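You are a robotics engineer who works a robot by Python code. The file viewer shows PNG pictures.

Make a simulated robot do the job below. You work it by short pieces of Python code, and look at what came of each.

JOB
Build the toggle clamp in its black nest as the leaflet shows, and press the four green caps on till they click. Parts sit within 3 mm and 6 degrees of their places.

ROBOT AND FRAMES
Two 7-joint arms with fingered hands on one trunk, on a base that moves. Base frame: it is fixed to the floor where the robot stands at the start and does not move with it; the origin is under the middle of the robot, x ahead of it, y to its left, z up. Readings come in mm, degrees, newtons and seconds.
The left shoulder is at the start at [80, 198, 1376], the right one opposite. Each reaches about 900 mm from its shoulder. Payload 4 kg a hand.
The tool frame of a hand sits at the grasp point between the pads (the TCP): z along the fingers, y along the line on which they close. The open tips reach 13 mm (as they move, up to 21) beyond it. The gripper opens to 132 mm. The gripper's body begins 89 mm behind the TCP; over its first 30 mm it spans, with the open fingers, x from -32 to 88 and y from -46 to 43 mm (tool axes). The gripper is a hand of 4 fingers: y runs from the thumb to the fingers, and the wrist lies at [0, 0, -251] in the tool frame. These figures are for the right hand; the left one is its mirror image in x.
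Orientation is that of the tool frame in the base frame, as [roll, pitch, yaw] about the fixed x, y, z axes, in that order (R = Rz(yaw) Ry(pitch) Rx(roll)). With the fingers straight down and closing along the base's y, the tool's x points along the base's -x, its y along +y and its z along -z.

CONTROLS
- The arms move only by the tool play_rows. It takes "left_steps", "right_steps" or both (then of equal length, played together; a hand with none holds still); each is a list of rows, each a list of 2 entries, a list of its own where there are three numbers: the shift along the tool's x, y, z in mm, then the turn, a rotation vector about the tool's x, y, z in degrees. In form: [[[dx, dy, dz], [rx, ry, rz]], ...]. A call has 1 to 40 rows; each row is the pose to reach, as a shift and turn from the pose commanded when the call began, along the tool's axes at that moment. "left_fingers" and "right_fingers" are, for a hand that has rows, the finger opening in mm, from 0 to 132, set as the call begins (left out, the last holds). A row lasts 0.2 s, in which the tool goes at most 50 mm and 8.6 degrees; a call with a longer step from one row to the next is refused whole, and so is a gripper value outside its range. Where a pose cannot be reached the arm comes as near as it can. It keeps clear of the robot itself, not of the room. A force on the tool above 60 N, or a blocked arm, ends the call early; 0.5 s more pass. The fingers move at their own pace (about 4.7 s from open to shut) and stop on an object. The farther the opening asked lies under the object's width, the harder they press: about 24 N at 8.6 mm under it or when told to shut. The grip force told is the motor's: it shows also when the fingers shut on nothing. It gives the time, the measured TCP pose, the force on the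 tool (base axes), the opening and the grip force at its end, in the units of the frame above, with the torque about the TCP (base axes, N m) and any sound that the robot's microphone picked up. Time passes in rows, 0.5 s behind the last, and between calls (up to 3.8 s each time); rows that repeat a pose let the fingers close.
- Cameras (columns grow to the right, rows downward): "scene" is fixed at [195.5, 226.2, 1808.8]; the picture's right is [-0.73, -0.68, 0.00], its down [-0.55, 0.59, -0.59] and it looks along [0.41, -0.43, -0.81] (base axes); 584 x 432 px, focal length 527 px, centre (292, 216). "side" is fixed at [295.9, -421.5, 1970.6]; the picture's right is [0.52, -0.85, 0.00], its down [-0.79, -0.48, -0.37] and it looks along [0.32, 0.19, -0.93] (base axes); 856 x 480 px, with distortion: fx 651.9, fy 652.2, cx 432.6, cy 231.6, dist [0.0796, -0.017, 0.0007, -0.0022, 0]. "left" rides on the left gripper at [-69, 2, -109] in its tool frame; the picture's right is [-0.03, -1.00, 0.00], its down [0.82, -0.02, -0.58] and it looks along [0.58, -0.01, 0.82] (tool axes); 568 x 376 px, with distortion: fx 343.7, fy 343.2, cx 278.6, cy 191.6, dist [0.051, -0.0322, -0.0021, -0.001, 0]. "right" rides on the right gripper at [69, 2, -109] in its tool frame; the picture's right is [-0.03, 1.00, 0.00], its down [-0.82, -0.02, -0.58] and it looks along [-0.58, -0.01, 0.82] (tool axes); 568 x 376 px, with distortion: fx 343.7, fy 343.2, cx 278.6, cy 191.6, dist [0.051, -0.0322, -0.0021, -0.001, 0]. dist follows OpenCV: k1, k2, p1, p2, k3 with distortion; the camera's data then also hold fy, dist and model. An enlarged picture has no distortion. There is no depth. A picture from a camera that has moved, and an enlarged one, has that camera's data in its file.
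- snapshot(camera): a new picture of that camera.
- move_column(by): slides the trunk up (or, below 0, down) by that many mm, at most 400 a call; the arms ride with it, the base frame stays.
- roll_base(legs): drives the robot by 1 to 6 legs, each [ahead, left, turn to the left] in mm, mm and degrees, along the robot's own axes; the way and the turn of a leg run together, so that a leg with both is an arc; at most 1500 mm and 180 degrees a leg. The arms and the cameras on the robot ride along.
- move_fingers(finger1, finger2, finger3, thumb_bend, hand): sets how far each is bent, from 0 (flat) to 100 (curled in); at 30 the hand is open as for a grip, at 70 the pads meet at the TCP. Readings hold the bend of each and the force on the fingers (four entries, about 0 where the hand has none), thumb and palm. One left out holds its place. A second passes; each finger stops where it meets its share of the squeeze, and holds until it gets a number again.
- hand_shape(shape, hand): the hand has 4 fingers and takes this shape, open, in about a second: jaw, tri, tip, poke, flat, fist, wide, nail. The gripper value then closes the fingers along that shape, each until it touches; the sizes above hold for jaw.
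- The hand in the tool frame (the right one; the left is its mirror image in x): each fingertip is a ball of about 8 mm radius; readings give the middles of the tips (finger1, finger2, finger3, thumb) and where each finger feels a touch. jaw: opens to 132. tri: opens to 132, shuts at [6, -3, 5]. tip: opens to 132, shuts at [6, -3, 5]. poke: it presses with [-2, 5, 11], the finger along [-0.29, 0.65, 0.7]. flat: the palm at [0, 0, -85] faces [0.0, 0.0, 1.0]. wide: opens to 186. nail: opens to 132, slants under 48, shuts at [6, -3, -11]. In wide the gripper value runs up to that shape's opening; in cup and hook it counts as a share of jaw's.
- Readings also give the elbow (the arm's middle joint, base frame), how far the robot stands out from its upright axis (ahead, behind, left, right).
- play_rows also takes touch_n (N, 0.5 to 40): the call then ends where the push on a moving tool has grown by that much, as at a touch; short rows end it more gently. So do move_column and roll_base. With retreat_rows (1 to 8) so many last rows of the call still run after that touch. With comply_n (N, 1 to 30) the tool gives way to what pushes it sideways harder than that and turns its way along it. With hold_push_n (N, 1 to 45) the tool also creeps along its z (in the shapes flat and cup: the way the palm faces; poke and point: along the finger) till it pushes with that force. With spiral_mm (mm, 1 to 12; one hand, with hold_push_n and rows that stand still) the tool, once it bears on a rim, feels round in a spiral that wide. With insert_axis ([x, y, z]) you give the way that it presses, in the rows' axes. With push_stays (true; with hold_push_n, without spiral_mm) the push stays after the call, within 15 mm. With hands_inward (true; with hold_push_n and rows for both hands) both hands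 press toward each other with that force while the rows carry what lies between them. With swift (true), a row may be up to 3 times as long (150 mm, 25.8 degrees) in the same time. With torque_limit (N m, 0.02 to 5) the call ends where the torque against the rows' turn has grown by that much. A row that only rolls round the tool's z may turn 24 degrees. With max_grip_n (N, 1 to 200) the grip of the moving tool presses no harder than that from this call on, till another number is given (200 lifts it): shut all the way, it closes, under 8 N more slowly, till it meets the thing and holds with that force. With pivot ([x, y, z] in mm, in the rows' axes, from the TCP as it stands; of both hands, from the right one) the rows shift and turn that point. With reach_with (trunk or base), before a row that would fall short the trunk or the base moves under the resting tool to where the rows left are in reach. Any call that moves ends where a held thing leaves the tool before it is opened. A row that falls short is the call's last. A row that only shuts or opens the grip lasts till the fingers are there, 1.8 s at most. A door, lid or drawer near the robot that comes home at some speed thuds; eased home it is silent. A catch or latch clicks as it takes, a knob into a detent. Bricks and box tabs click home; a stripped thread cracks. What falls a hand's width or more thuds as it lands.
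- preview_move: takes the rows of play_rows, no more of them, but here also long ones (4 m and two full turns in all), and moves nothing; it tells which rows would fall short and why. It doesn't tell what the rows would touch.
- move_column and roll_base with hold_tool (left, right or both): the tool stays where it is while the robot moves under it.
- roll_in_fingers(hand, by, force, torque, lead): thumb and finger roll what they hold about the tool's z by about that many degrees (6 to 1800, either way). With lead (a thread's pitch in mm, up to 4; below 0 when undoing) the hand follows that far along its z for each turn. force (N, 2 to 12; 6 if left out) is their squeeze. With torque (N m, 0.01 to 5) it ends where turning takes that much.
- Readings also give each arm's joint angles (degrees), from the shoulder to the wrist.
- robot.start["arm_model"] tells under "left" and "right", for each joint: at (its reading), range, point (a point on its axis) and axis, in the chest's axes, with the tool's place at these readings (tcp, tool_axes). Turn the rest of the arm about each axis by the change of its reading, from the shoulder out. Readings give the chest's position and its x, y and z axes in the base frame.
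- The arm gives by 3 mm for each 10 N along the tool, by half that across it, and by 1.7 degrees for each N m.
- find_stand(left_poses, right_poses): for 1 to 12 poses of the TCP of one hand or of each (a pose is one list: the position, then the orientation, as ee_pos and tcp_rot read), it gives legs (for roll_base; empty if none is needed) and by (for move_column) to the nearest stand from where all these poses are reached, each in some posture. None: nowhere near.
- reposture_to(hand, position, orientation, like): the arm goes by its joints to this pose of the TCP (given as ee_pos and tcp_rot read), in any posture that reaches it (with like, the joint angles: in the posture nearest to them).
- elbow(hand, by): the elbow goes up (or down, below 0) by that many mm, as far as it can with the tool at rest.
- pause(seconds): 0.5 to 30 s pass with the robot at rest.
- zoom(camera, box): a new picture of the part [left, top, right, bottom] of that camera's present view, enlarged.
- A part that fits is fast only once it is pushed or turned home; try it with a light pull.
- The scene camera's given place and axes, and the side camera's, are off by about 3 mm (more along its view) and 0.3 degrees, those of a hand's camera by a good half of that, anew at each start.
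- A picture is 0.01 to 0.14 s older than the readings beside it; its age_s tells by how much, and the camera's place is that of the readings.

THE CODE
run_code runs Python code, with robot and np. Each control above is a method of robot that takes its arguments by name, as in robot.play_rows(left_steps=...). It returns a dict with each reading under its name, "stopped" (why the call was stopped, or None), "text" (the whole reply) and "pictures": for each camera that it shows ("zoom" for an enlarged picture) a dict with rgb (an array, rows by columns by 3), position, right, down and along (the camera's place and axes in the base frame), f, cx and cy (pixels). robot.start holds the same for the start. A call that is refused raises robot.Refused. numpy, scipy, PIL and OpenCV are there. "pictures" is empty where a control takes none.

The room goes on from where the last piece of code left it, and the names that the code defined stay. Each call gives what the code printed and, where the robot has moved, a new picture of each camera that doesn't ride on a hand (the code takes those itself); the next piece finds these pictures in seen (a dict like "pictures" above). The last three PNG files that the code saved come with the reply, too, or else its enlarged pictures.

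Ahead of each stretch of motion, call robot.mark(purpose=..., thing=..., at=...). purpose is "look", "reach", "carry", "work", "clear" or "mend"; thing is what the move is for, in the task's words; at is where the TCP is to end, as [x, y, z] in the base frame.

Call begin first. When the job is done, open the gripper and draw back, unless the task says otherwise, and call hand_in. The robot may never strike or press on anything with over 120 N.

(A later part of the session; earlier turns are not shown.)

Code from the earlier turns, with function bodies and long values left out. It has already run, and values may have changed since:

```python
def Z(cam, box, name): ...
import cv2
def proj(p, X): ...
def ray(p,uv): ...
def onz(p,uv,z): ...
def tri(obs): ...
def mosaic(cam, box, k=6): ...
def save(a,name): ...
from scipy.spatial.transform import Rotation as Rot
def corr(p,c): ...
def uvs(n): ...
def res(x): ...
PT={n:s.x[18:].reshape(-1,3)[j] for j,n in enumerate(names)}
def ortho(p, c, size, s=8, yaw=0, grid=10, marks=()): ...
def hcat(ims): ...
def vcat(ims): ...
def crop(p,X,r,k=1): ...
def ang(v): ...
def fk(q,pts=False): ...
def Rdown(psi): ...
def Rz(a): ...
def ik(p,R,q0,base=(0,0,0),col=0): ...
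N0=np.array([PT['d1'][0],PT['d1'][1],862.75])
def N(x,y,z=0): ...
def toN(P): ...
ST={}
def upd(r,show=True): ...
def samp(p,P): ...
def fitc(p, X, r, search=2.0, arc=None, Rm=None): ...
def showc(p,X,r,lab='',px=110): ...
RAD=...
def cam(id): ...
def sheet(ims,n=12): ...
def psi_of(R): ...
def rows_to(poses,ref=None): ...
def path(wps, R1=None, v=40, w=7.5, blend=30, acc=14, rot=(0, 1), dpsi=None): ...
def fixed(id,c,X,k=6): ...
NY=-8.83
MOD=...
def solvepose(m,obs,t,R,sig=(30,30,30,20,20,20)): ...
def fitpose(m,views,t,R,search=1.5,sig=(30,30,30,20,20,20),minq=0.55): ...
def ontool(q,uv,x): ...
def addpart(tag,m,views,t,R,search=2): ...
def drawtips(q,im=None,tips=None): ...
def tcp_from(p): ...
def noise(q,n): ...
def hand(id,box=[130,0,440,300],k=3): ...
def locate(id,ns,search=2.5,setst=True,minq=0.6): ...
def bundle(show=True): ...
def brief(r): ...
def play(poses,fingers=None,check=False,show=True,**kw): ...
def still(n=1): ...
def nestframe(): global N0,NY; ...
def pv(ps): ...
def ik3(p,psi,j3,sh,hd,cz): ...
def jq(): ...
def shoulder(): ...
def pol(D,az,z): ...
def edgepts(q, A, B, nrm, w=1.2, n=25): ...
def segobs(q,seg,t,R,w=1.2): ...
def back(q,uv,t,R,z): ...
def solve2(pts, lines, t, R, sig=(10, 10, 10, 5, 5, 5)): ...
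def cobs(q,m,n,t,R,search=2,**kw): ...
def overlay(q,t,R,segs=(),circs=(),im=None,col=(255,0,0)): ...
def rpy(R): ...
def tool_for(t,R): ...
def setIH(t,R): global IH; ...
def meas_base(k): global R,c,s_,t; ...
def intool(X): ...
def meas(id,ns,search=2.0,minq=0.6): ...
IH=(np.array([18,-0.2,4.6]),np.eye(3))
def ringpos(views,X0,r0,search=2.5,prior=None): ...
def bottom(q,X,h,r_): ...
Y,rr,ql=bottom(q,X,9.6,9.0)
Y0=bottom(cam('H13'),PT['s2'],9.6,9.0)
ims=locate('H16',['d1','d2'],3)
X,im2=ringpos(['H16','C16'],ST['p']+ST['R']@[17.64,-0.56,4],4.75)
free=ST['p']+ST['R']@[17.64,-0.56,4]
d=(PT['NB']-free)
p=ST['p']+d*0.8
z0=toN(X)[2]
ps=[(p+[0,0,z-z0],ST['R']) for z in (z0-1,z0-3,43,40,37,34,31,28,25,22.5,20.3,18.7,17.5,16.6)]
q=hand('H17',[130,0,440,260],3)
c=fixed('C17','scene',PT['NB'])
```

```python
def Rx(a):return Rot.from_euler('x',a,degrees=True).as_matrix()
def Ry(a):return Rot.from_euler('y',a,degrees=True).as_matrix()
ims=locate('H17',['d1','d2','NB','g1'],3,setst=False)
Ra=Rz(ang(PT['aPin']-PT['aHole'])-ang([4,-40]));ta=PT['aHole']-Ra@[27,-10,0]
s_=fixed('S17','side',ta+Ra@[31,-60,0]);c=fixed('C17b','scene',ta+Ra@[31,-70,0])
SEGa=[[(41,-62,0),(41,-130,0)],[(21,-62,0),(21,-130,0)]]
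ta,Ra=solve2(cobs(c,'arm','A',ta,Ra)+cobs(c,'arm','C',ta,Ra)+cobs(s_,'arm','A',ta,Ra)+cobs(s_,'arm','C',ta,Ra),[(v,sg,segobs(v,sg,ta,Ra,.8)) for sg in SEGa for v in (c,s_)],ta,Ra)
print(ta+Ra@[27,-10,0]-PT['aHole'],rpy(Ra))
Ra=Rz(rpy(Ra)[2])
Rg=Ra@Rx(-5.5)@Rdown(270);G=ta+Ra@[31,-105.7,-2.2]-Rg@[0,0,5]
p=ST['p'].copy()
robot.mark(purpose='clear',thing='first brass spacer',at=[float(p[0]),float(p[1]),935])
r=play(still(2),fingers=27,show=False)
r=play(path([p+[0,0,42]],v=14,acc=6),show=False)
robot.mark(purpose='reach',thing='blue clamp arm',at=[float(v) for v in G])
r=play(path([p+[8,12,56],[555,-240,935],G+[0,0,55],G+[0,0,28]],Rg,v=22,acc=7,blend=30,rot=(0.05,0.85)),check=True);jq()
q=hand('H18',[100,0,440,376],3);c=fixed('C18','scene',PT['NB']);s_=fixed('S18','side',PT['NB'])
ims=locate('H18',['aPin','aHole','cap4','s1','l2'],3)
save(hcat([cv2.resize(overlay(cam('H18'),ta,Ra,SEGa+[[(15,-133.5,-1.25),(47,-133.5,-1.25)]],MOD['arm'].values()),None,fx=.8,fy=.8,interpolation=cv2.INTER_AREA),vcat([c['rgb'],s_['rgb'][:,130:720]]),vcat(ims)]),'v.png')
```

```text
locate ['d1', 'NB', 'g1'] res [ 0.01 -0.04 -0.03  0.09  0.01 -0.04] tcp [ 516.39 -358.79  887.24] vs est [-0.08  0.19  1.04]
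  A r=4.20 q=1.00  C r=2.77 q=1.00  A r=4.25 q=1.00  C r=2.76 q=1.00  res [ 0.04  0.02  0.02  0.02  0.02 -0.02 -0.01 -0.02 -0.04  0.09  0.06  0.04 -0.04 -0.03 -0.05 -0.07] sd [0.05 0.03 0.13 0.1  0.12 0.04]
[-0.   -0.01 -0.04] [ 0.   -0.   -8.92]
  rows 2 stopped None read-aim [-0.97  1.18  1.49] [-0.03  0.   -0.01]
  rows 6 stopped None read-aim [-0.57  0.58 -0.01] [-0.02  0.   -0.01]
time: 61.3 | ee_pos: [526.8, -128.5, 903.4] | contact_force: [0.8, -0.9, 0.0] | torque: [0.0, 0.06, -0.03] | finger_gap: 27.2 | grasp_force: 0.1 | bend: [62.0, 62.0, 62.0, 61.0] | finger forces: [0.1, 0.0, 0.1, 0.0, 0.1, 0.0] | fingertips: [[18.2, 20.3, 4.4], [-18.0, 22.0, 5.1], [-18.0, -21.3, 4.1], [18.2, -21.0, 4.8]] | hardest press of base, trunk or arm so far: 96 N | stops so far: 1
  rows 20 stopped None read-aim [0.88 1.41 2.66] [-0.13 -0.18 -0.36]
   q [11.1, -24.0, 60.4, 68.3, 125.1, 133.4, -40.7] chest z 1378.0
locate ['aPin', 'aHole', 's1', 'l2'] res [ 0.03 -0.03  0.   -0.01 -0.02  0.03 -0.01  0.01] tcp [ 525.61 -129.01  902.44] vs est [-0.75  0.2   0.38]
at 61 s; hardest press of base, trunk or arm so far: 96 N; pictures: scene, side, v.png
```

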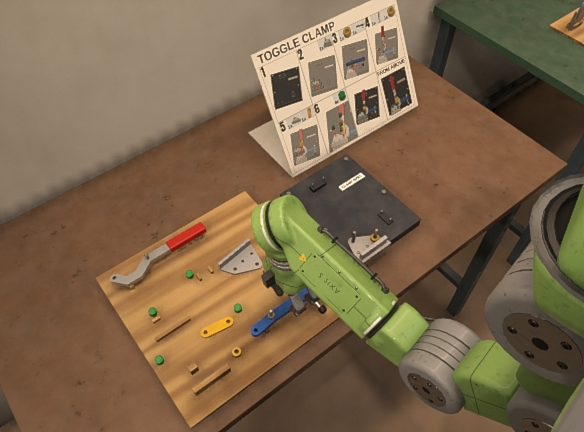

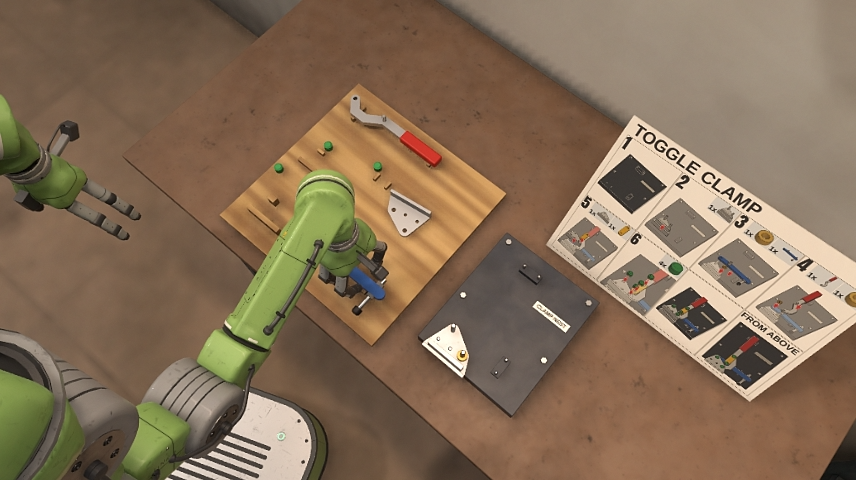

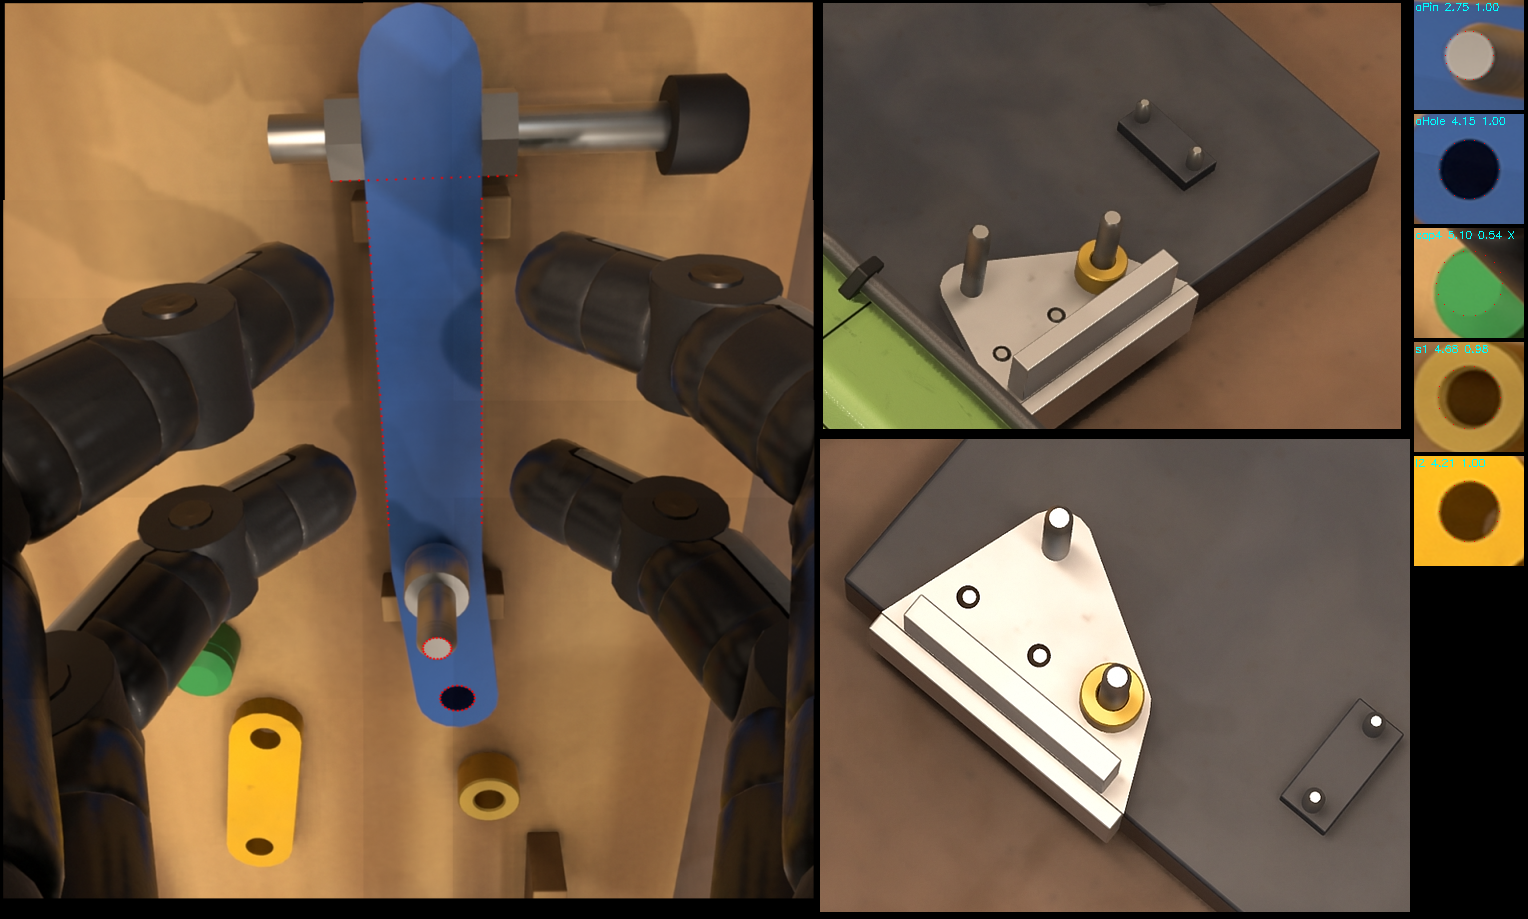

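```python
def remeas(n,ids,search=1.2):
    obs=[]
    for id in ids:
        v=cam(id);X,rr,ql=fitc(v,PT[n],RAD[n],search)
        if ql>0.55 and abs(rr-RAD[n])<0.2:obs.append((v,proj(v,X)))
    if len(obs)>1:X,e=tri(obs)
    elif obs:X,e=onz(obs[0][0],obs[0][1],PT[n][2]),'one view'
    else:print(n,'not seen');return
    print(n,'nest',toN(X),'moved',X-PT[n],e if isinstance(e,str) else np.round(e,2));PT[n]=X
remeas('NA',['C18','S18']);remeas('NB',['C18','S18'])
ST['p']=ST['p']+0.35*(G+[0,0,28]-ST['p'])
r=play(path([G+[0,0,15],G],Rg,v=5,acc=3,blend=6,rot=(0,.5)),touch_n=3)
q=hand('H19',[150,0,420,376],3)
ims=locate('H19',['aPin','s1','l2'],3);print('off',Ra.T@(ST['p']-G),rpy(ST['R']@Rg.T))
print([Ra.T@(ST['p']+ST['R']@np.array(x)-ta) for x in ST['r']['right_fingertips']])
save(hcat([cv2.resize(cam('H19')['rgb'],None,fx=.7,fy=.7,interpolation=cv2.INTER_AREA),vcat(ims)]),'v.png')
```

```text
NA nest [26.74 -9.61 42.3 ] moved [-0.14  0.2   0.09] [0.01 0.01]
NB nest [  2.97 -49.83  42.3 ] moved [-0.28  0.26  0.08] [0. 0.]
time: 63.2 | ee_pos: [525.7, -130.7, 872.4] | contact_force: [-0.2, 0.3, 0.2] | torque: [0.05, 0.0, -0.01] | finger_gap: 27.2 | grasp_force: 0.0 | bend: [62.0, 62.0, 62.0, 61.0] | finger forces: [0.1, 0.0, 0.0, 0.1, 0.0, 0.1] | fingertips: [[18.2, 20.3, 4.4], [-18.0, 22.0, 5.1], [-18.0, -21.3, 4.1], [18.2, -21.0, 4.8]] | hardest press of base, trunk or arm so far: 96 N | stops so far: 1
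  rows 8 stopped None read-aim [-0.22 -0.79 -0.34] [-0.1   0.02  0.22]
locate ['aPin', 'l2'] res [-0.02 -0.02  0.02  0.02] tcp [ 525.7  -130.1   872.05] vs est [-0.19 -0.08 -0.64]
off [-0.19 -0.23 -0.69] [ 0.01 -0.01  0.15]
[array([  10.56, -124.04,   -0.56]), array([  8.76, -88.08,  -4.71]), array([ 52.06, -87.87,  -3.71]), array([  51.86, -123.97,   -0.95])]
at 63 s; hardest press of base, trunk or arm so far: 96 N; pictures: scene, side, v.png
```

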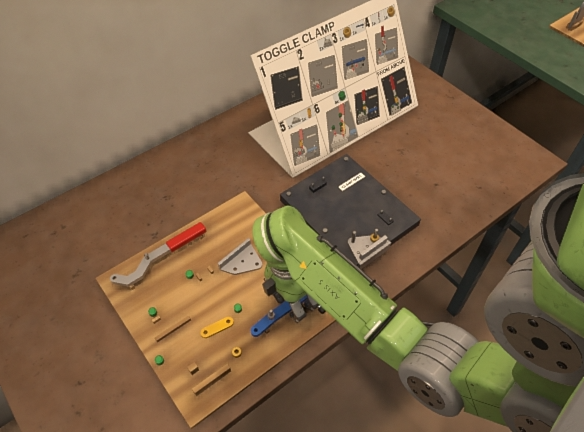

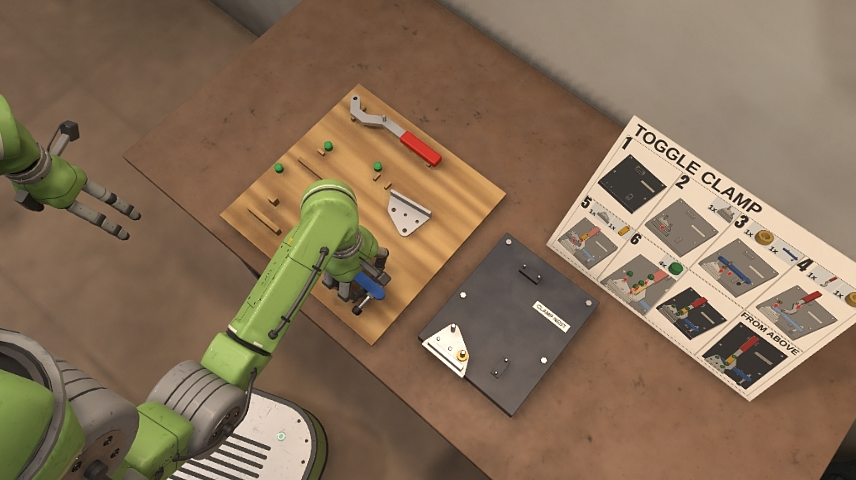

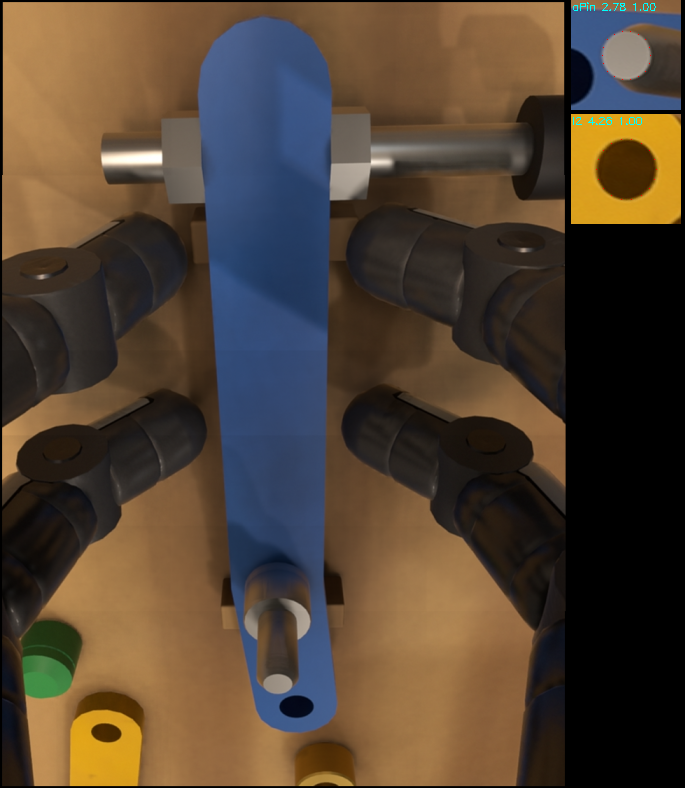

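```python
r=play([(ST['p']+[0.1,0.2,0.2],ST['R'])]*5,fingers=8,max_grip_n=20)
ff=r['right_finger forces']
assert min(ff[0],ff[1],ff[2],ff[4])>8
setIH(ta,Ra)
aY=ang((PT['g1']+PT['g2'])/2-PT['NA'])-ang([4,-100.4]);RaN=Rz(aY);taN=np.r_[PT['NA'][:2],N0[2]+16.7]-RaN@[27,-10,0];print(aY)
T,Rt=tool_for(taN,RaN);Hh=T+[0,0,40.5]
robot.mark(purpose='carry',thing='blue clamp arm onto the left pin and between the pegs',at=[float(v) for v in T])
p=ST['p'].copy()
r=play(path([np.r_[p[:2],942],[545,-250,944],Hh+[0,0,17],Hh],Rt,v=20,acc=5,blend=35,rot=(0.15,0.85)),check=True);jq()
q=hand('H20',[150,0,420,376],3);c=fixed('C20','scene',N(27,-30,45));s_=fixed('S20','side',N(27,-60,45))
t=ST['p']+ST['R']@IH[0];R=ST['R']@IH[1]
save(hcat([cv2.resize(overlay(q,q['tp']+q['tR']@IH[0],q['tR']@IH[1],SEGa,MOD['arm'].values()),None,fx=.8,fy=.8,interpolation=cv2.INTER_AREA),vcat([overlay(c,t,R,SEGa,MOD['arm'].values()),overlay(s_,t,R,SEGa,MOD['arm'].values())[:,130:720]])]),'v.png')
```

```text
time: 65.0 | ee_pos: [524.6, -129.6, 872.2] | contact_force: [-3.8, 0.1, 0.6] | mean force: [-3.21, -0.2, 0.03] | torque: [-0.01, 0.06, -0.05] | finger_gap: 16.4 | grasp_force: 20.4 | bend: [65.0, 66.0, 67.0, 65.0] | finger forces: [18.6, 17.7, 17.4, 0.0, 15.7, 0.0] | fingertips: [[18.2, 16.5, 5.1], [-18.1, 16.0, 5.1], [-18.3, -13.7, 5.0], [17.7, -14.4, 3.3]] | touch: [[18.0, 12.4, 7.5], [-18.0, 10.9, 5.5], [-17.9, -9.0, 5.7], [17.5, -9.2, 4.0]] | hardest press of base, trunk or arm so far: 96 N | stops so far: 1
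  rows 5 stopped None read-aim [-1.2   0.3  -0.05] [-0.1   0.12  0.06]
-8.76456241463535
time: 70.5 | ee_pos: [518.4, -412.6, 924.2] | contact_force: [-0.7, -0.2, -3.6] | torque: [-0.02, -0.02, -0.02] | finger_gap: 16.4 | grasp_force: 20.1 | bend: [65.0, 66.0, 67.0, 65.0] | finger forces: [18.2, 17.5, 17.7, 0.0, 18.0, 0.1] | fingertips: [[18.2, 16.5, 5.1], [-18.1, 16.0, 5.1], [-18.3, -13.7, 5.0], [17.7, -14.4, 3.3]] | touch: [[17.9, 11.2, 4.7], [-18.3, 11.1, 4.8], [-17.6, -9.3, 5.1], [17.7, -8.7, 4.1]] | hardest press of base, trunk or arm so far: 96 N | stops so far: 1
  rows 22 stopped None read-aim [ 0.44  0.37 -0.6 ] [-0.01 -0.11 -0.09]
   q [49.7, -3.3, 57.2, 49.5, 131.1, 125.3, -74.2] chest z 1378.0
at 71 s; hardest press of base, trunk or arm so far: 96 N; pictures: scene, side, v.png
```

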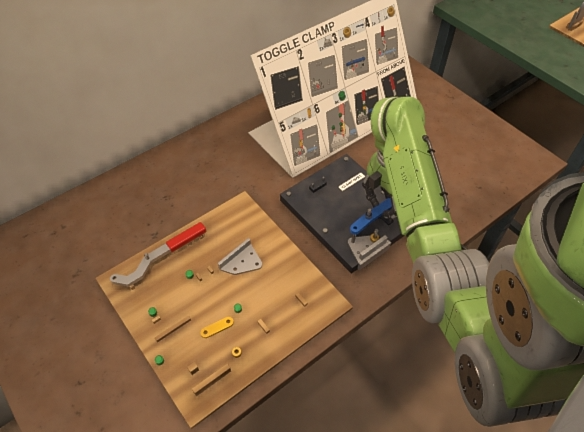

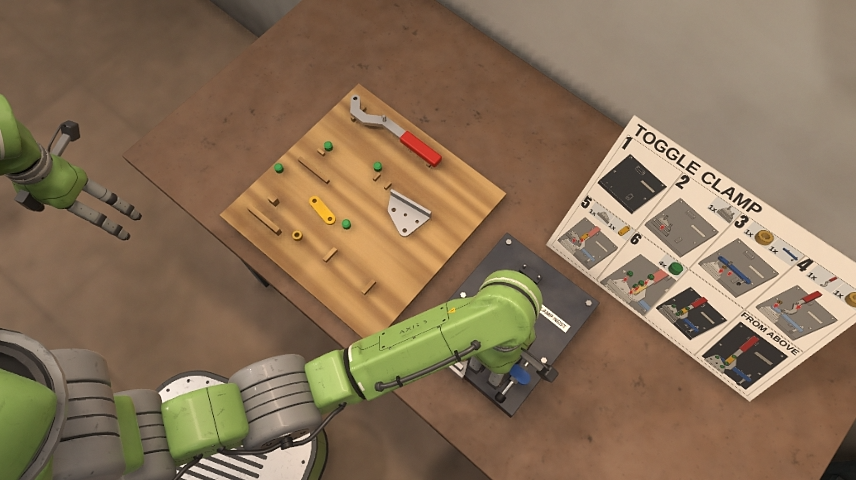

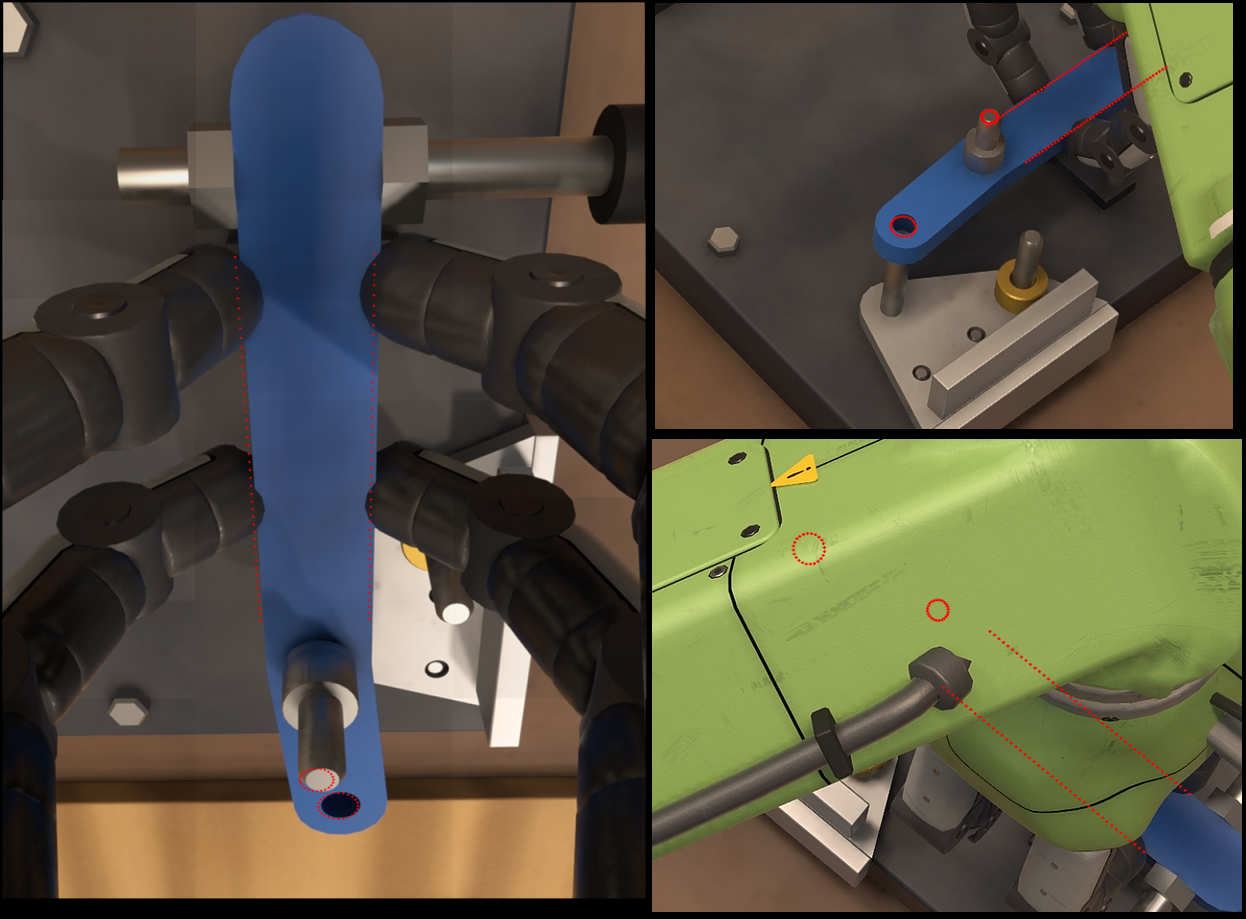

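```python
def meas_arm(k,new=True):
    global t,R,q,c,DR
    DR=(ST['p'].copy(),ST['R'].copy())
    if new:hand('H'+k,[150,100,420,376],3);fixed('C'+k,'scene',N(27,-30,45))
    c=cam('C'+k);ims=locate('H'+k,['NB','d1'],2.5);q=cam('H'+k)
    t=ST['p']+ST['R']@IH[0];R=ST['R']@IH[1]
    sq=[[(41,-98,0),(41,-114,0)],[(21,-98,0),(21,-114,0)],[(41,-58,0),(41,-76,0)],[(21,-58,0),(21,-76,0)]]
    t,R=solve2(cobs(c,'arm','A',t,R)+cobs(c,'arm','C',t,R)+cobs(q,'arm','A',t,R)+cobs(q,'arm','C',t,R),[(q,sg,segobs(q,sg,t,R,1.2)) for sg in sq],t,R)
    print('hole-pin',Rz(-NY)@(t+R@[27,-10,-10]-PT['NA']),'turn',rpy(RaN.T@R),'at pegs',toN(t+R@[31,-110,0]))
    setIH(t,R);save(hcat([overlay(c,t,R,SEGa,MOD['arm'].values()),vcat(ims)]),'v.png')
def blend(g):
    ST['p']=DR[0]+g*(ST['p']-DR[0]);ST['R']=Rot.from_rotvec(g*Rot.from_matrix(ST['R']@DR[1].T).as_rotvec()).as_matrix()@DR[1]
meas_arm('20',False)
blend(0.75)
T,Rt=tool_for(taN,RaN)
r=play(path([T+[0,0,37.3]],Rt,v=2,acc=2),touch_n=4,show=False)
meas_arm('21')
```

```text
locate ['NB', 'd1'] res [ 0.03  0.01 -0.03 -0.  ] tcp [ 518.89 -412.81  924.56] vs est [ 0.71 -0.03  0.06]
  A r=4.22 q=1.00  C r=2.73 q=0.76  A r=4.17 q=1.00  C r=2.76 q=1.00  res [ 0.08  0.03  0.03  0.06 -0.05  0.02 -0.05  0.03  0.01  0.04 -0.02 -0.01 -0.04 -0.01  0.01  0.  ] sd [0.05 0.05 0.09 0.09 0.12 0.04]
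hole-pin [ 0.71 -0.56  4.99] turn [-0.3  -0.83 -0.23] at pegs [  31.24 -110.11   57.87]
  rows 3 stopped None read-aim [0.89 1.08 0.99] [-0.02 -0.38 -0.17]
locate ['NB', 'd1'] res [ 0.08 -0.01 -0.08  0.01] tcp [ 519.11 -412.02  921.19] vs est [0.16 0.1  0.33]
  A r=4.21 q=0.99  C r=2.71 q=0.89  A r=4.16 q=1.00  C r=2.74 q=1.00  res [ 0.01 -0.03 -0.04  0.    0.   -0.01  0.02 -0.01  0.01  0.01 -0.02 -0.02 -0.04  0.01  0.04  0.02] sd [0.05 0.04 0.08 0.08 0.11 0.03]
hole-pin [0.48 0.13 2.03] turn [-0.19  0.05 -0.01] at pegs [  31.56 -109.43   54.66]
at 71 s; hardest press of base, trunk or arm so far: 96 N; pictures: scene, side, v.png
```

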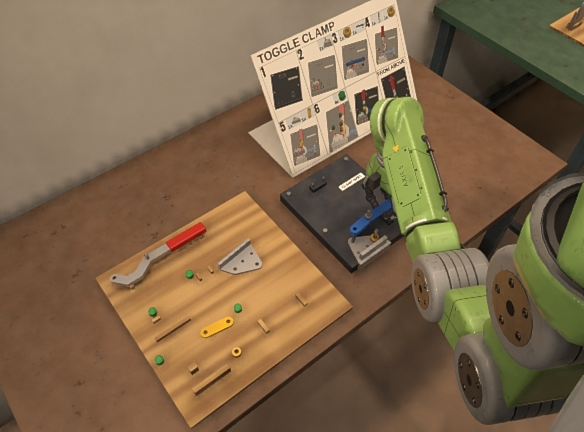

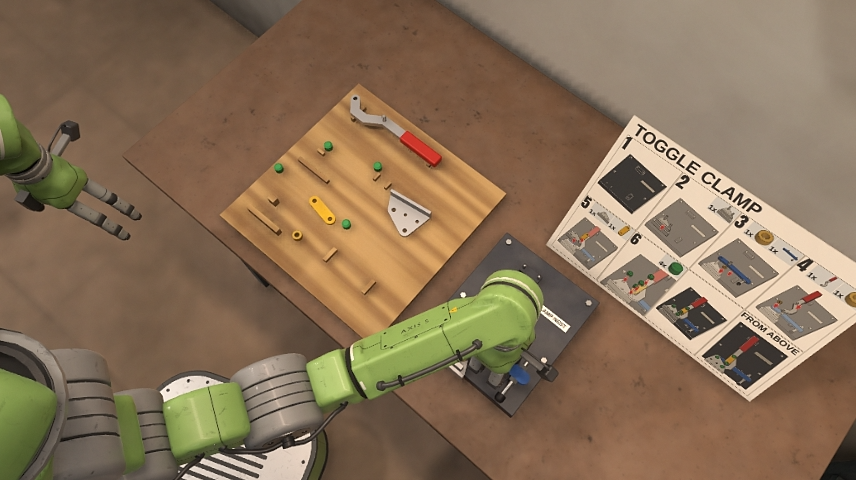

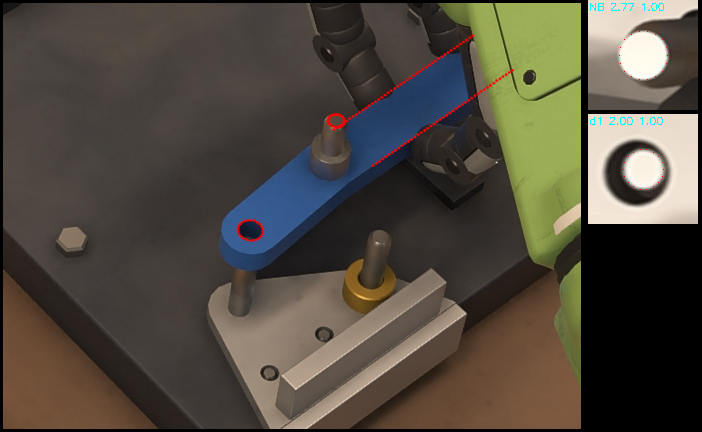

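```python
blend(0.7);T,Rt=tool_for(taN,RaN)
r=play([(T+[0,0,z],Rt) for z in (36.8,35.7,34.5,33.2,31.5,29.5,27,24,21,18,15,12.5,10.5,9,7.5,6,4.5,3,1.6,0.4,-0.6)],touch_n=6)
print(ST['p']-T)
meas_arm('22')
save(hcat([cv2.resize(q['rgb'],None,fx=.6,fy=.6,interpolation=cv2.INTER_AREA),c['rgb']]),'v.png')
```

```text
time: 75.8 | ee_pos: [516.9, -412.3, 884.2] | contact_force: [-0.4, -0.2, -1.2] | torque: [-0.06, 0.02, 0.0] | finger_gap: 16.4 | grasp_force: 19.9 | bend: [66.0, 66.0, 66.0, 65.0] | finger forces: [19.1, 17.8, 18.7, 0.0, 18.7, 0.0] | fingertips: [[18.0, 15.1, 5.6], [-18.4, 14.8, 5.0], [-18.3, -13.7, 5.0], [17.7, -14.4, 3.3]] | touch: [[18.3, 11.4, 4.9], [-18.1, 11.2, 5.2], [-18.4, -8.9, 5.5], [17.3, -9.3, 4.3]] | hardest press of base, trunk or arm so far: 96 N | stops so far: 1
  rows 21 stopped None read-aim [-1.72 -0.19  1.55] [ 0.08  0.27 -0.1 ]
[-0.26 -0.03 -0.37]
locate ['NB', 'd1'] res [-0.01  0.    0.01 -0.  ] tcp [ 518.32 -412.34  883.88] vs est [-0.04 -0.21  1.  ]
  A r=4.32 q=0.71  C r=2.74 q=0.86  A r=4.33 q=0.58  C r=2.76 q=1.00  res [ 0.05  0.02  0.04  0.04 -0.03  0.   -0.05  0.06  0.06  0.06 -0.06 -0.03  0.03  0.03 -0.07 -0.04] sd [0.05 0.04 0.09 0.09 0.11 0.04]
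hole-pin [ -0.13   0.18 -35.19] turn [ 0.01  0.34 -0.08] at pegs [  30.88 -109.42   17.08]
at 76 s; hardest press of base, trunk or arm so far: 96 N; pictures: scene, side, v.png
```

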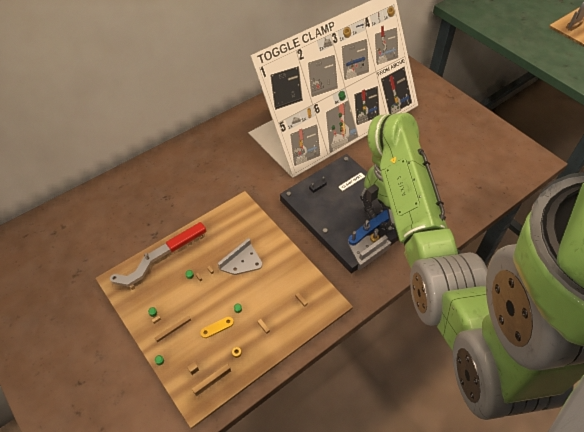

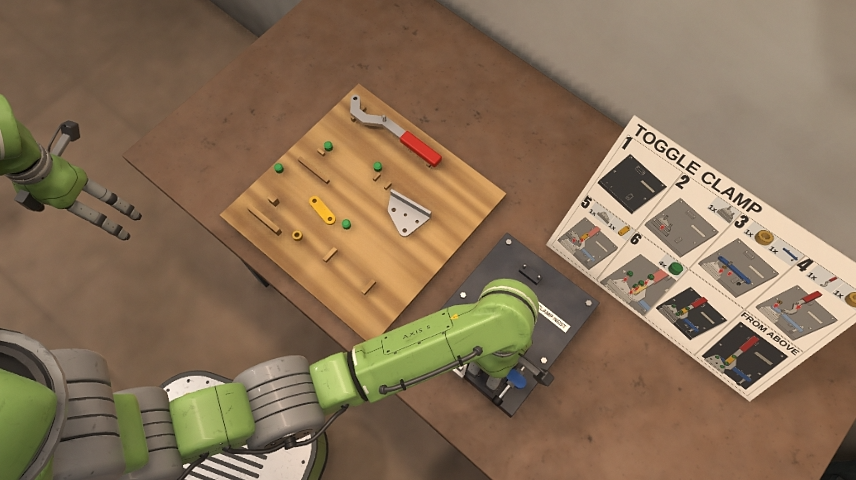

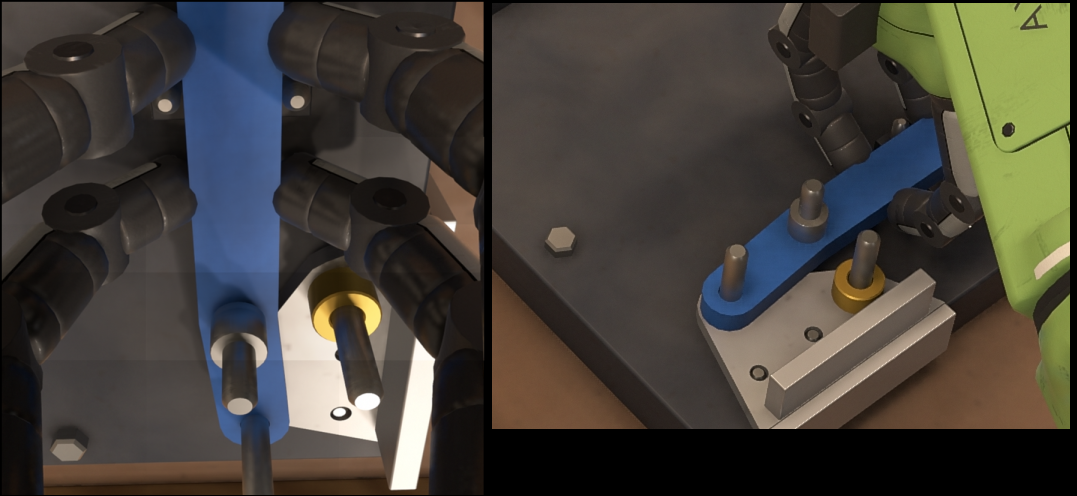

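```python
p=ST['p'].copy()
robot.mark(purpose='clear',thing='blue clamp arm',at=[float(p[0]),float(p[1]),935])
r=play([(p+[0,0,-0.3],ST['R'])]*2,fingers=27,show=False)
r=play(path([np.r_[p[:2],937]],v=14,acc=6),show=False)
for n in ('cap1','cap2','cap3'):print(n,pv(path([PT[n]+[-40,-60,70],PT[n]+[0,0,50],PT[n]],Rdown(230),v=45)))
# where is the handle now
def meas_handle_tray(k):
    global th,Rh
    s_=fixed('S'+k,'side',PT['hPin']+[0,20,0]);c=fixed('C'+k,'scene',PT['hPin']+[0,20,-10])
    remeas('hHole',['S'+k,'C'+k],2.5);remeas('hPin',['S'+k,'C'+k],2.5)
    Rh=Rz(ang(PT['hPin']-PT['hHole']));th=PT['hHole']-Rh@[3,-50,0]
meas_handle_tray('23')
Rg=Rh@Rdown(0);G=th+Rh@[101.7,-50,-4]-Rg@[0,0,5];print(G,psi_of(Rg))
robot.mark(purpose='reach',thing='handle with the red grip',at=[float(v) for v in G])
r=upd(robot.roll_base(legs=[[100,0,0]]),False);print(r['stopped'],r['robot x, y, heading'],ST['p'])
r=play(path([G+[-12,-22,62],G+[0,0,34]],Rg,v=32,acc=8,blend=30,rot=(0.05,0.85)),check=True,fingers=26);jq()
q=hand('H24',[100,0,440,376],3);c=fixed('C24','scene',N(31,-60,20));s_=fixed('S24','side',N(31,-60,20))
DR=(ST['p'].copy(),ST['R'].copy())
ims=locate('H24',['hPin','hHole'],3)
SEGh=[[(82,-41,0),(126,-41,0)],[(82,-59,0),(126,-59,0)],[(130,-38,0),(215,-38,0)],[(130,-62,0),(215,-62,0)]]
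save(hcat([cv2.resize(overlay(cam('H24'),th,Rh,SEGh+[[(127,-38,0),(127,-62,0)]],MOD['handle'].values()),None,fx=.8,fy=.8,interpolation=cv2.INTER_AREA),vcat([c['rgb'],s_['rgb'][:,130:720]]),vcat(ims)]),'v.png')
```

```text
rows 2 stopped None read-aim [ 0.08  0.34 -0.58] [ 0.14  0.15 -0.13]
  rows 6 stopped None read-aim [-0.42  0.14 -0.1 ] [ 0.    0.04 -0.  ]
cap1 every row is in reach
cap2 every row is in reach
cap3 every row is in reach
hHole nest [259.63 432.51   6.47] moved [ 0.01  0.   -0.  ] [0. 0.]
hPin nest [259.73 356.51  21.68] moved [ 0.01  0.01 -0.02] [0.01 0.01]
[812.51 -15.37 872.8 ] 261.11099259056
None [140.3, 88.1, 12.0] [ 614.8 -390.7  935.6]
time: 85.4 | ee_pos: [813.8, -17.0, 907.5] | contact_force: [0.5, -0.2, -0.5] | torque: [-0.02, 0.0, 0.0] | finger_gap: 24.5 | grasp_force: 0.0 | bend: [62.0, 62.0, 62.0, 63.0] | finger forces: [0.1, 0.1, 0.0, 0.0, 0.1, 0.1] | fingertips: [[18.9, 21.3, 4.9], [-18.9, 21.4, 5.2], [-17.6, -20.7, 5.3], [19.0, -21.4, 5.6]] | hardest press of base, trunk or arm so far: 96 N | stops so far: 1
  rows 18 stopped None read-aim [ 1.29 -1.63  0.7 ] [-0.13 -0.18  0.09]
   q [4.3, 32.0, 25.1, 36.2, 142.3, 113.9, -21.2] chest z 1382.3
locate ['hPin', 'hHole'] res [-0.02  0.    0.01  0.  ] tcp [814.46 -16.56 907.5 ] vs est [ 1.31 -0.37  0.35]
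at 85 s; hardest press of base, trunk or arm so far: 96 N; pictures: scene, side, v.png
```

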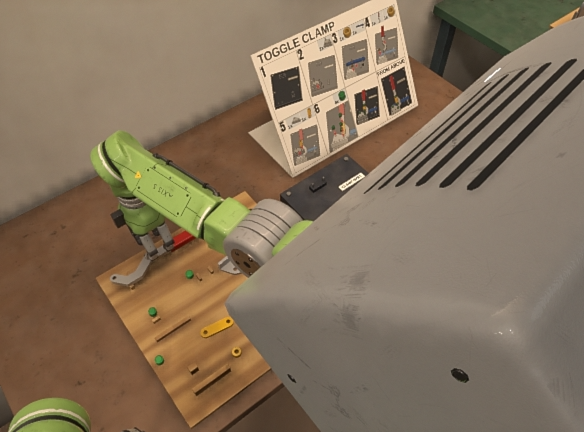

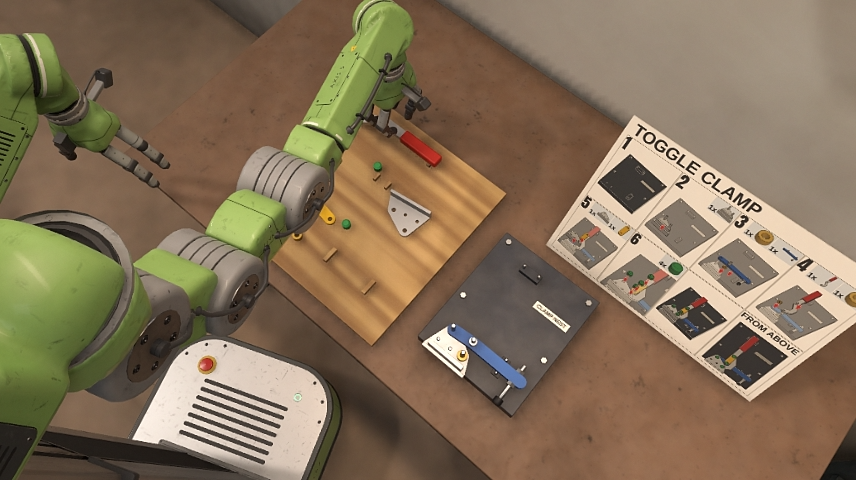

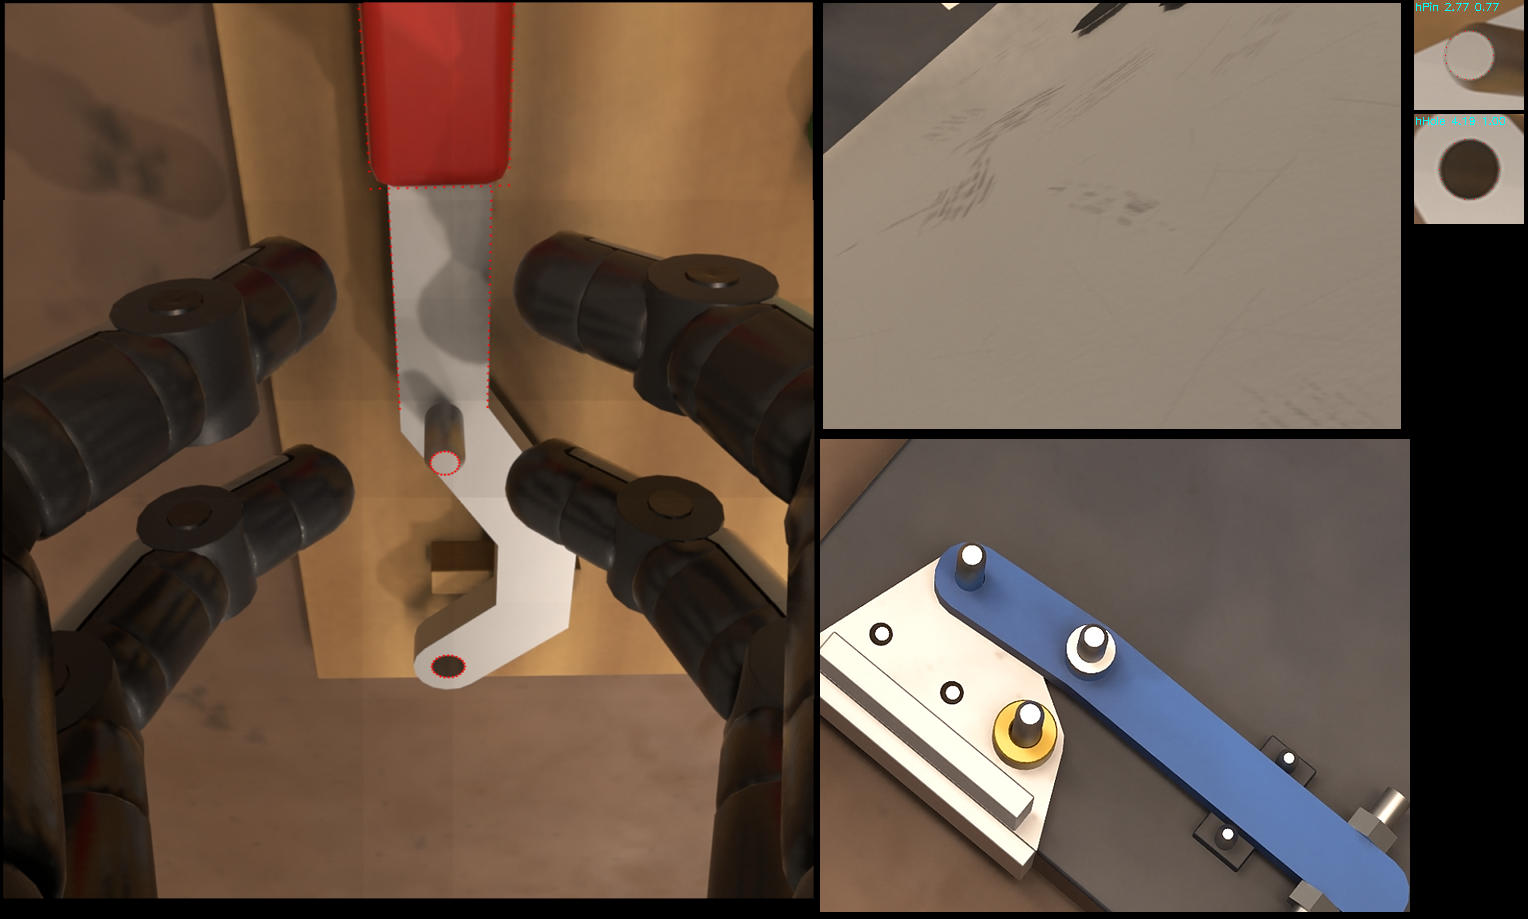

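```python
RAD['NC']=2.77;PT['NC']=N(31,-49.6,42.25)
for n in ('NA','NB','NC'):remeas(n,['S24'])
blend(0.75)
r=play(path([G+[0,0,20],G],Rg,v=5,acc=3,blend=6,rot=(0,.5)),touch_n=3,show=False)
DR=(ST['p'].copy(),ST['R'].copy())
q=hand('H25',[150,0,420,376],3)
ims=locate('H25',['hPin','hHole'],3);off=Rh.T@(ST['p']-G);print('off',off,rpy(ST['R']@Rg.T))
if np.abs(off).max()<2:
    blend(0.8);r=play([(G,Rg)]*5,fingers=6,max_grip_n=20)
q=hand('H26',[150,0,420,376],3)
save(hcat([cv2.resize(cam(i)['rgb'],None,fx=.5,fy=.5,interpolation=cv2.INTER_AREA) for i in ('H25','H26')]),'v.png')
```

```text
NA nest [26.69 -9.66 42.3 ] moved [-0.06 -0.05  0.  ] one view
NB nest [  2.92 -49.86  42.3 ] moved [-0.05 -0.02 -0.  ] one view
NC nest [ 30.75 -49.81  42.25] moved [-0.28 -0.17  0.  ] one view
  rows 9 stopped None read-aim [ 0.49 -1.53  0.3 ] [-0.11 -0.08  0.09]
locate ['hPin', 'hHole'] res [-0.02 -0.02  0.01  0.01] tcp [812.47 -16.51 872.88] vs est [-0.11 -0.91  0.03]
off [1.13 0.14 0.08] [-0.02 -0.03  0.07]
time: 88.9 | ee_pos: [811.9, -15.4, 872.0] | contact_force: [-0.6, -1.0, -0.2] | mean force: [0.67, -0.3, 0.25] | torque: [-0.01, 0.02, 0.01] | finger_gap: 11.7 | grasp_force: 16.5 | bend: [66.0, 66.0, 67.0, 67.0] | finger forces: [15.6, 14.6, 13.9, 0.0, 16.6, 0.1] | fingertips: [[17.9, 14.3, 5.4], [-18.0, 14.3, 4.7], [-18.1, -13.6, 5.3], [19.2, -13.3, 5.0]] | touch: [[19.3, 10.3, 4.8], [-18.3, 9.1, 5.4], [-17.6, -8.6, 4.6], [19.2, -7.8, 4.5]] | hardest press of base, trunk or arm so far: 96 N | stops so far: 1
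  rows 5 stopped None read-aim [-0.61 -0.03 -0.8 ] [-0.13 -0.18  0.19]
at 89 s; hardest press of base, trunk or arm so far: 96 N; pictures: scene, side, v.png
```

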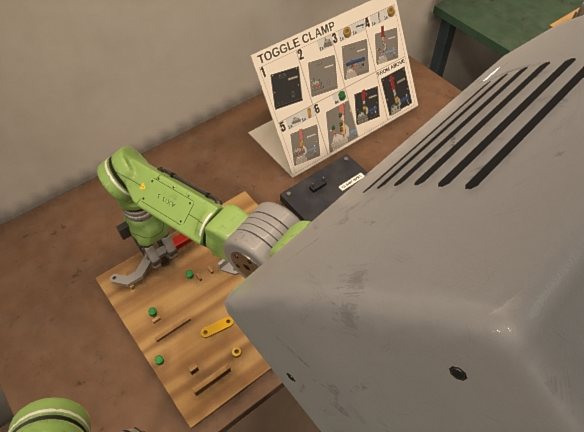

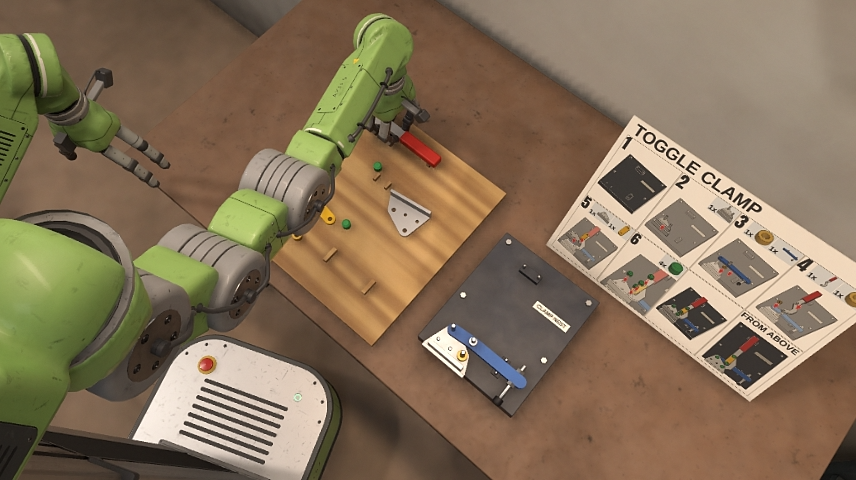

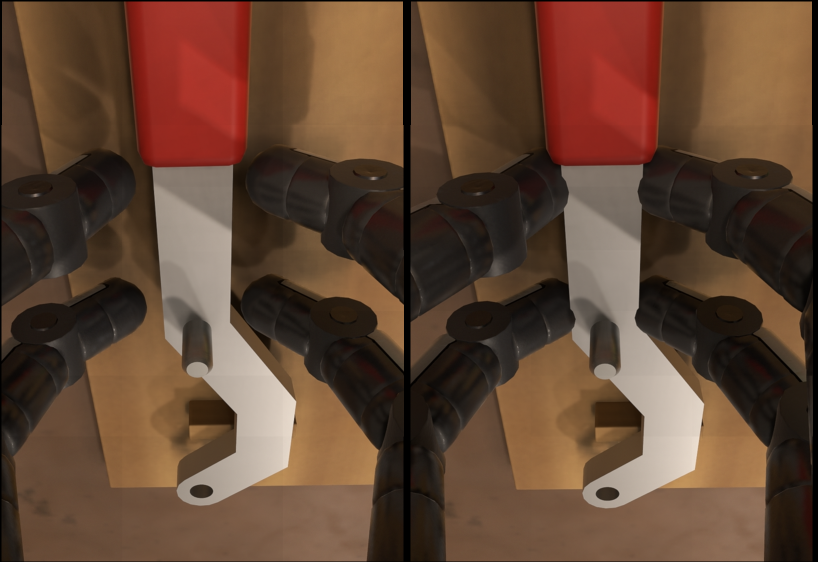

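```python
setIH(th,Rh)
hY=ang((PT['p1']+PT['p2'])/2-PT['NB']);RhN=Rz(hY);thN=np.r_[PT['NB'][:2],N0[2]+26.8]-RhN@[3,-50,0];print(hY)
T,Rt=tool_for(thN,RhN)
robot.mark(purpose='carry',thing='handle onto the right pin and between its pegs',at=[float(v) for v in T])
p=ST['p'].copy()
r=play(path([np.r_[p[:2],928]],v=14,acc=5),check=True)
assert r['right_contact_force'][2]<-1.5 and not r['stopped']
r=upd(robot.roll_base(legs=[[-100,0,0]]),False);print(r['stopped'],r['robot x, y, heading'],ST['p'])
Hh=T+[0,0,32]
r=play(path([Hh+[10,30,22],Hh],Rt,v=26,acc=6,blend=30,rot=(0.0,0.85)),check=True);jq()
q=hand('H27',[130,0,440,376],3);c=fixed('C27','scene',N(27,-40,45));s_=fixed('S27','side',N(27,-50,45))
t=ST['p']+ST['R']@IH[0];R=ST['R']@IH[1]
save(hcat([cv2.resize(overlay(q,q['tp']+q['tR']@IH[0],q['tR']@IH[1],SEGh,MOD['handle'].values()),None,fx=.8,fy=.8,interpolation=cv2.INTER_AREA),vcat([overlay(c,t,R,SEGh,MOD['handle'].values()),overlay(s_,t,R,SEGh,MOD['handle'].values())[:,130:720]])]),'v.png')
```

```text
-8.957648161243466
time: 90.6 | ee_pos: [813.5, -14.7, 927.7] | contact_force: [0.1, 0.2, -2.2] | torque: [0.08, -0.06, 0.01] | finger_gap: 11.7 | grasp_force: 16.3 | bend: [66.0, 66.0, 67.0, 67.0] | finger forces: [16.1, 14.8, 14.7, 0.1, 16.1, 0.0] | fingertips: [[17.9, 14.3, 5.4], [-18.0, 14.3, 4.7], [-18.1, -13.6, 5.3], [19.2, -13.3, 5.0]] | touch: [[19.2, 9.9, 5.3], [-18.3, 8.4, 5.0], [-17.2, -8.7, 4.2], [18.1, -8.4, 4.6]] | hardest press of base, trunk or arm so far: 96 N | stops so far: 1
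  rows 7 stopped None read-aim [ 1.08  0.68 -0.3 ] [ 0.09 -0.19  0.06]
None [39.0, 68.1, 12.0] [710.  -36.3 930.1]
time: 97.0 | ee_pos: [599.9, -369.6, 923.3] | contact_force: [-0.1, -0.2, -2.3] | torque: [0.01, 0.06, -0.02] | finger_gap: 11.8 | grasp_force: 16.3 | bend: [66.0, 67.0, 67.0, 67.0] | finger forces: [16.2, 15.6, 15.3, 0.1, 16.2, 0.0] | fingertips: [[17.9, 14.3, 5.4], [-18.0, 14.3, 4.7], [-18.1, -13.6, 5.3], [19.2, -13.3, 5.0]] | touch: [[18.5, 10.4, 4.9], [-19.3, 8.9, 5.2], [-18.5, -8.6, 4.6], [19.0, -8.1, 4.8]] | hardest press of base, trunk or arm so far: 96 N | stops so far: 1
  rows 18 stopped None read-aim [ 3.38  0.21 -1.7 ] [-0.08  0.33 -0.27]
   q [42.4, 11.4, 54.5, 29.9, 140.0, 118.1, -151.1] chest z 1382.3
at 97 s; hardest press of base, trunk or arm so far: 96 N; pictures: scene, side, v.png
```

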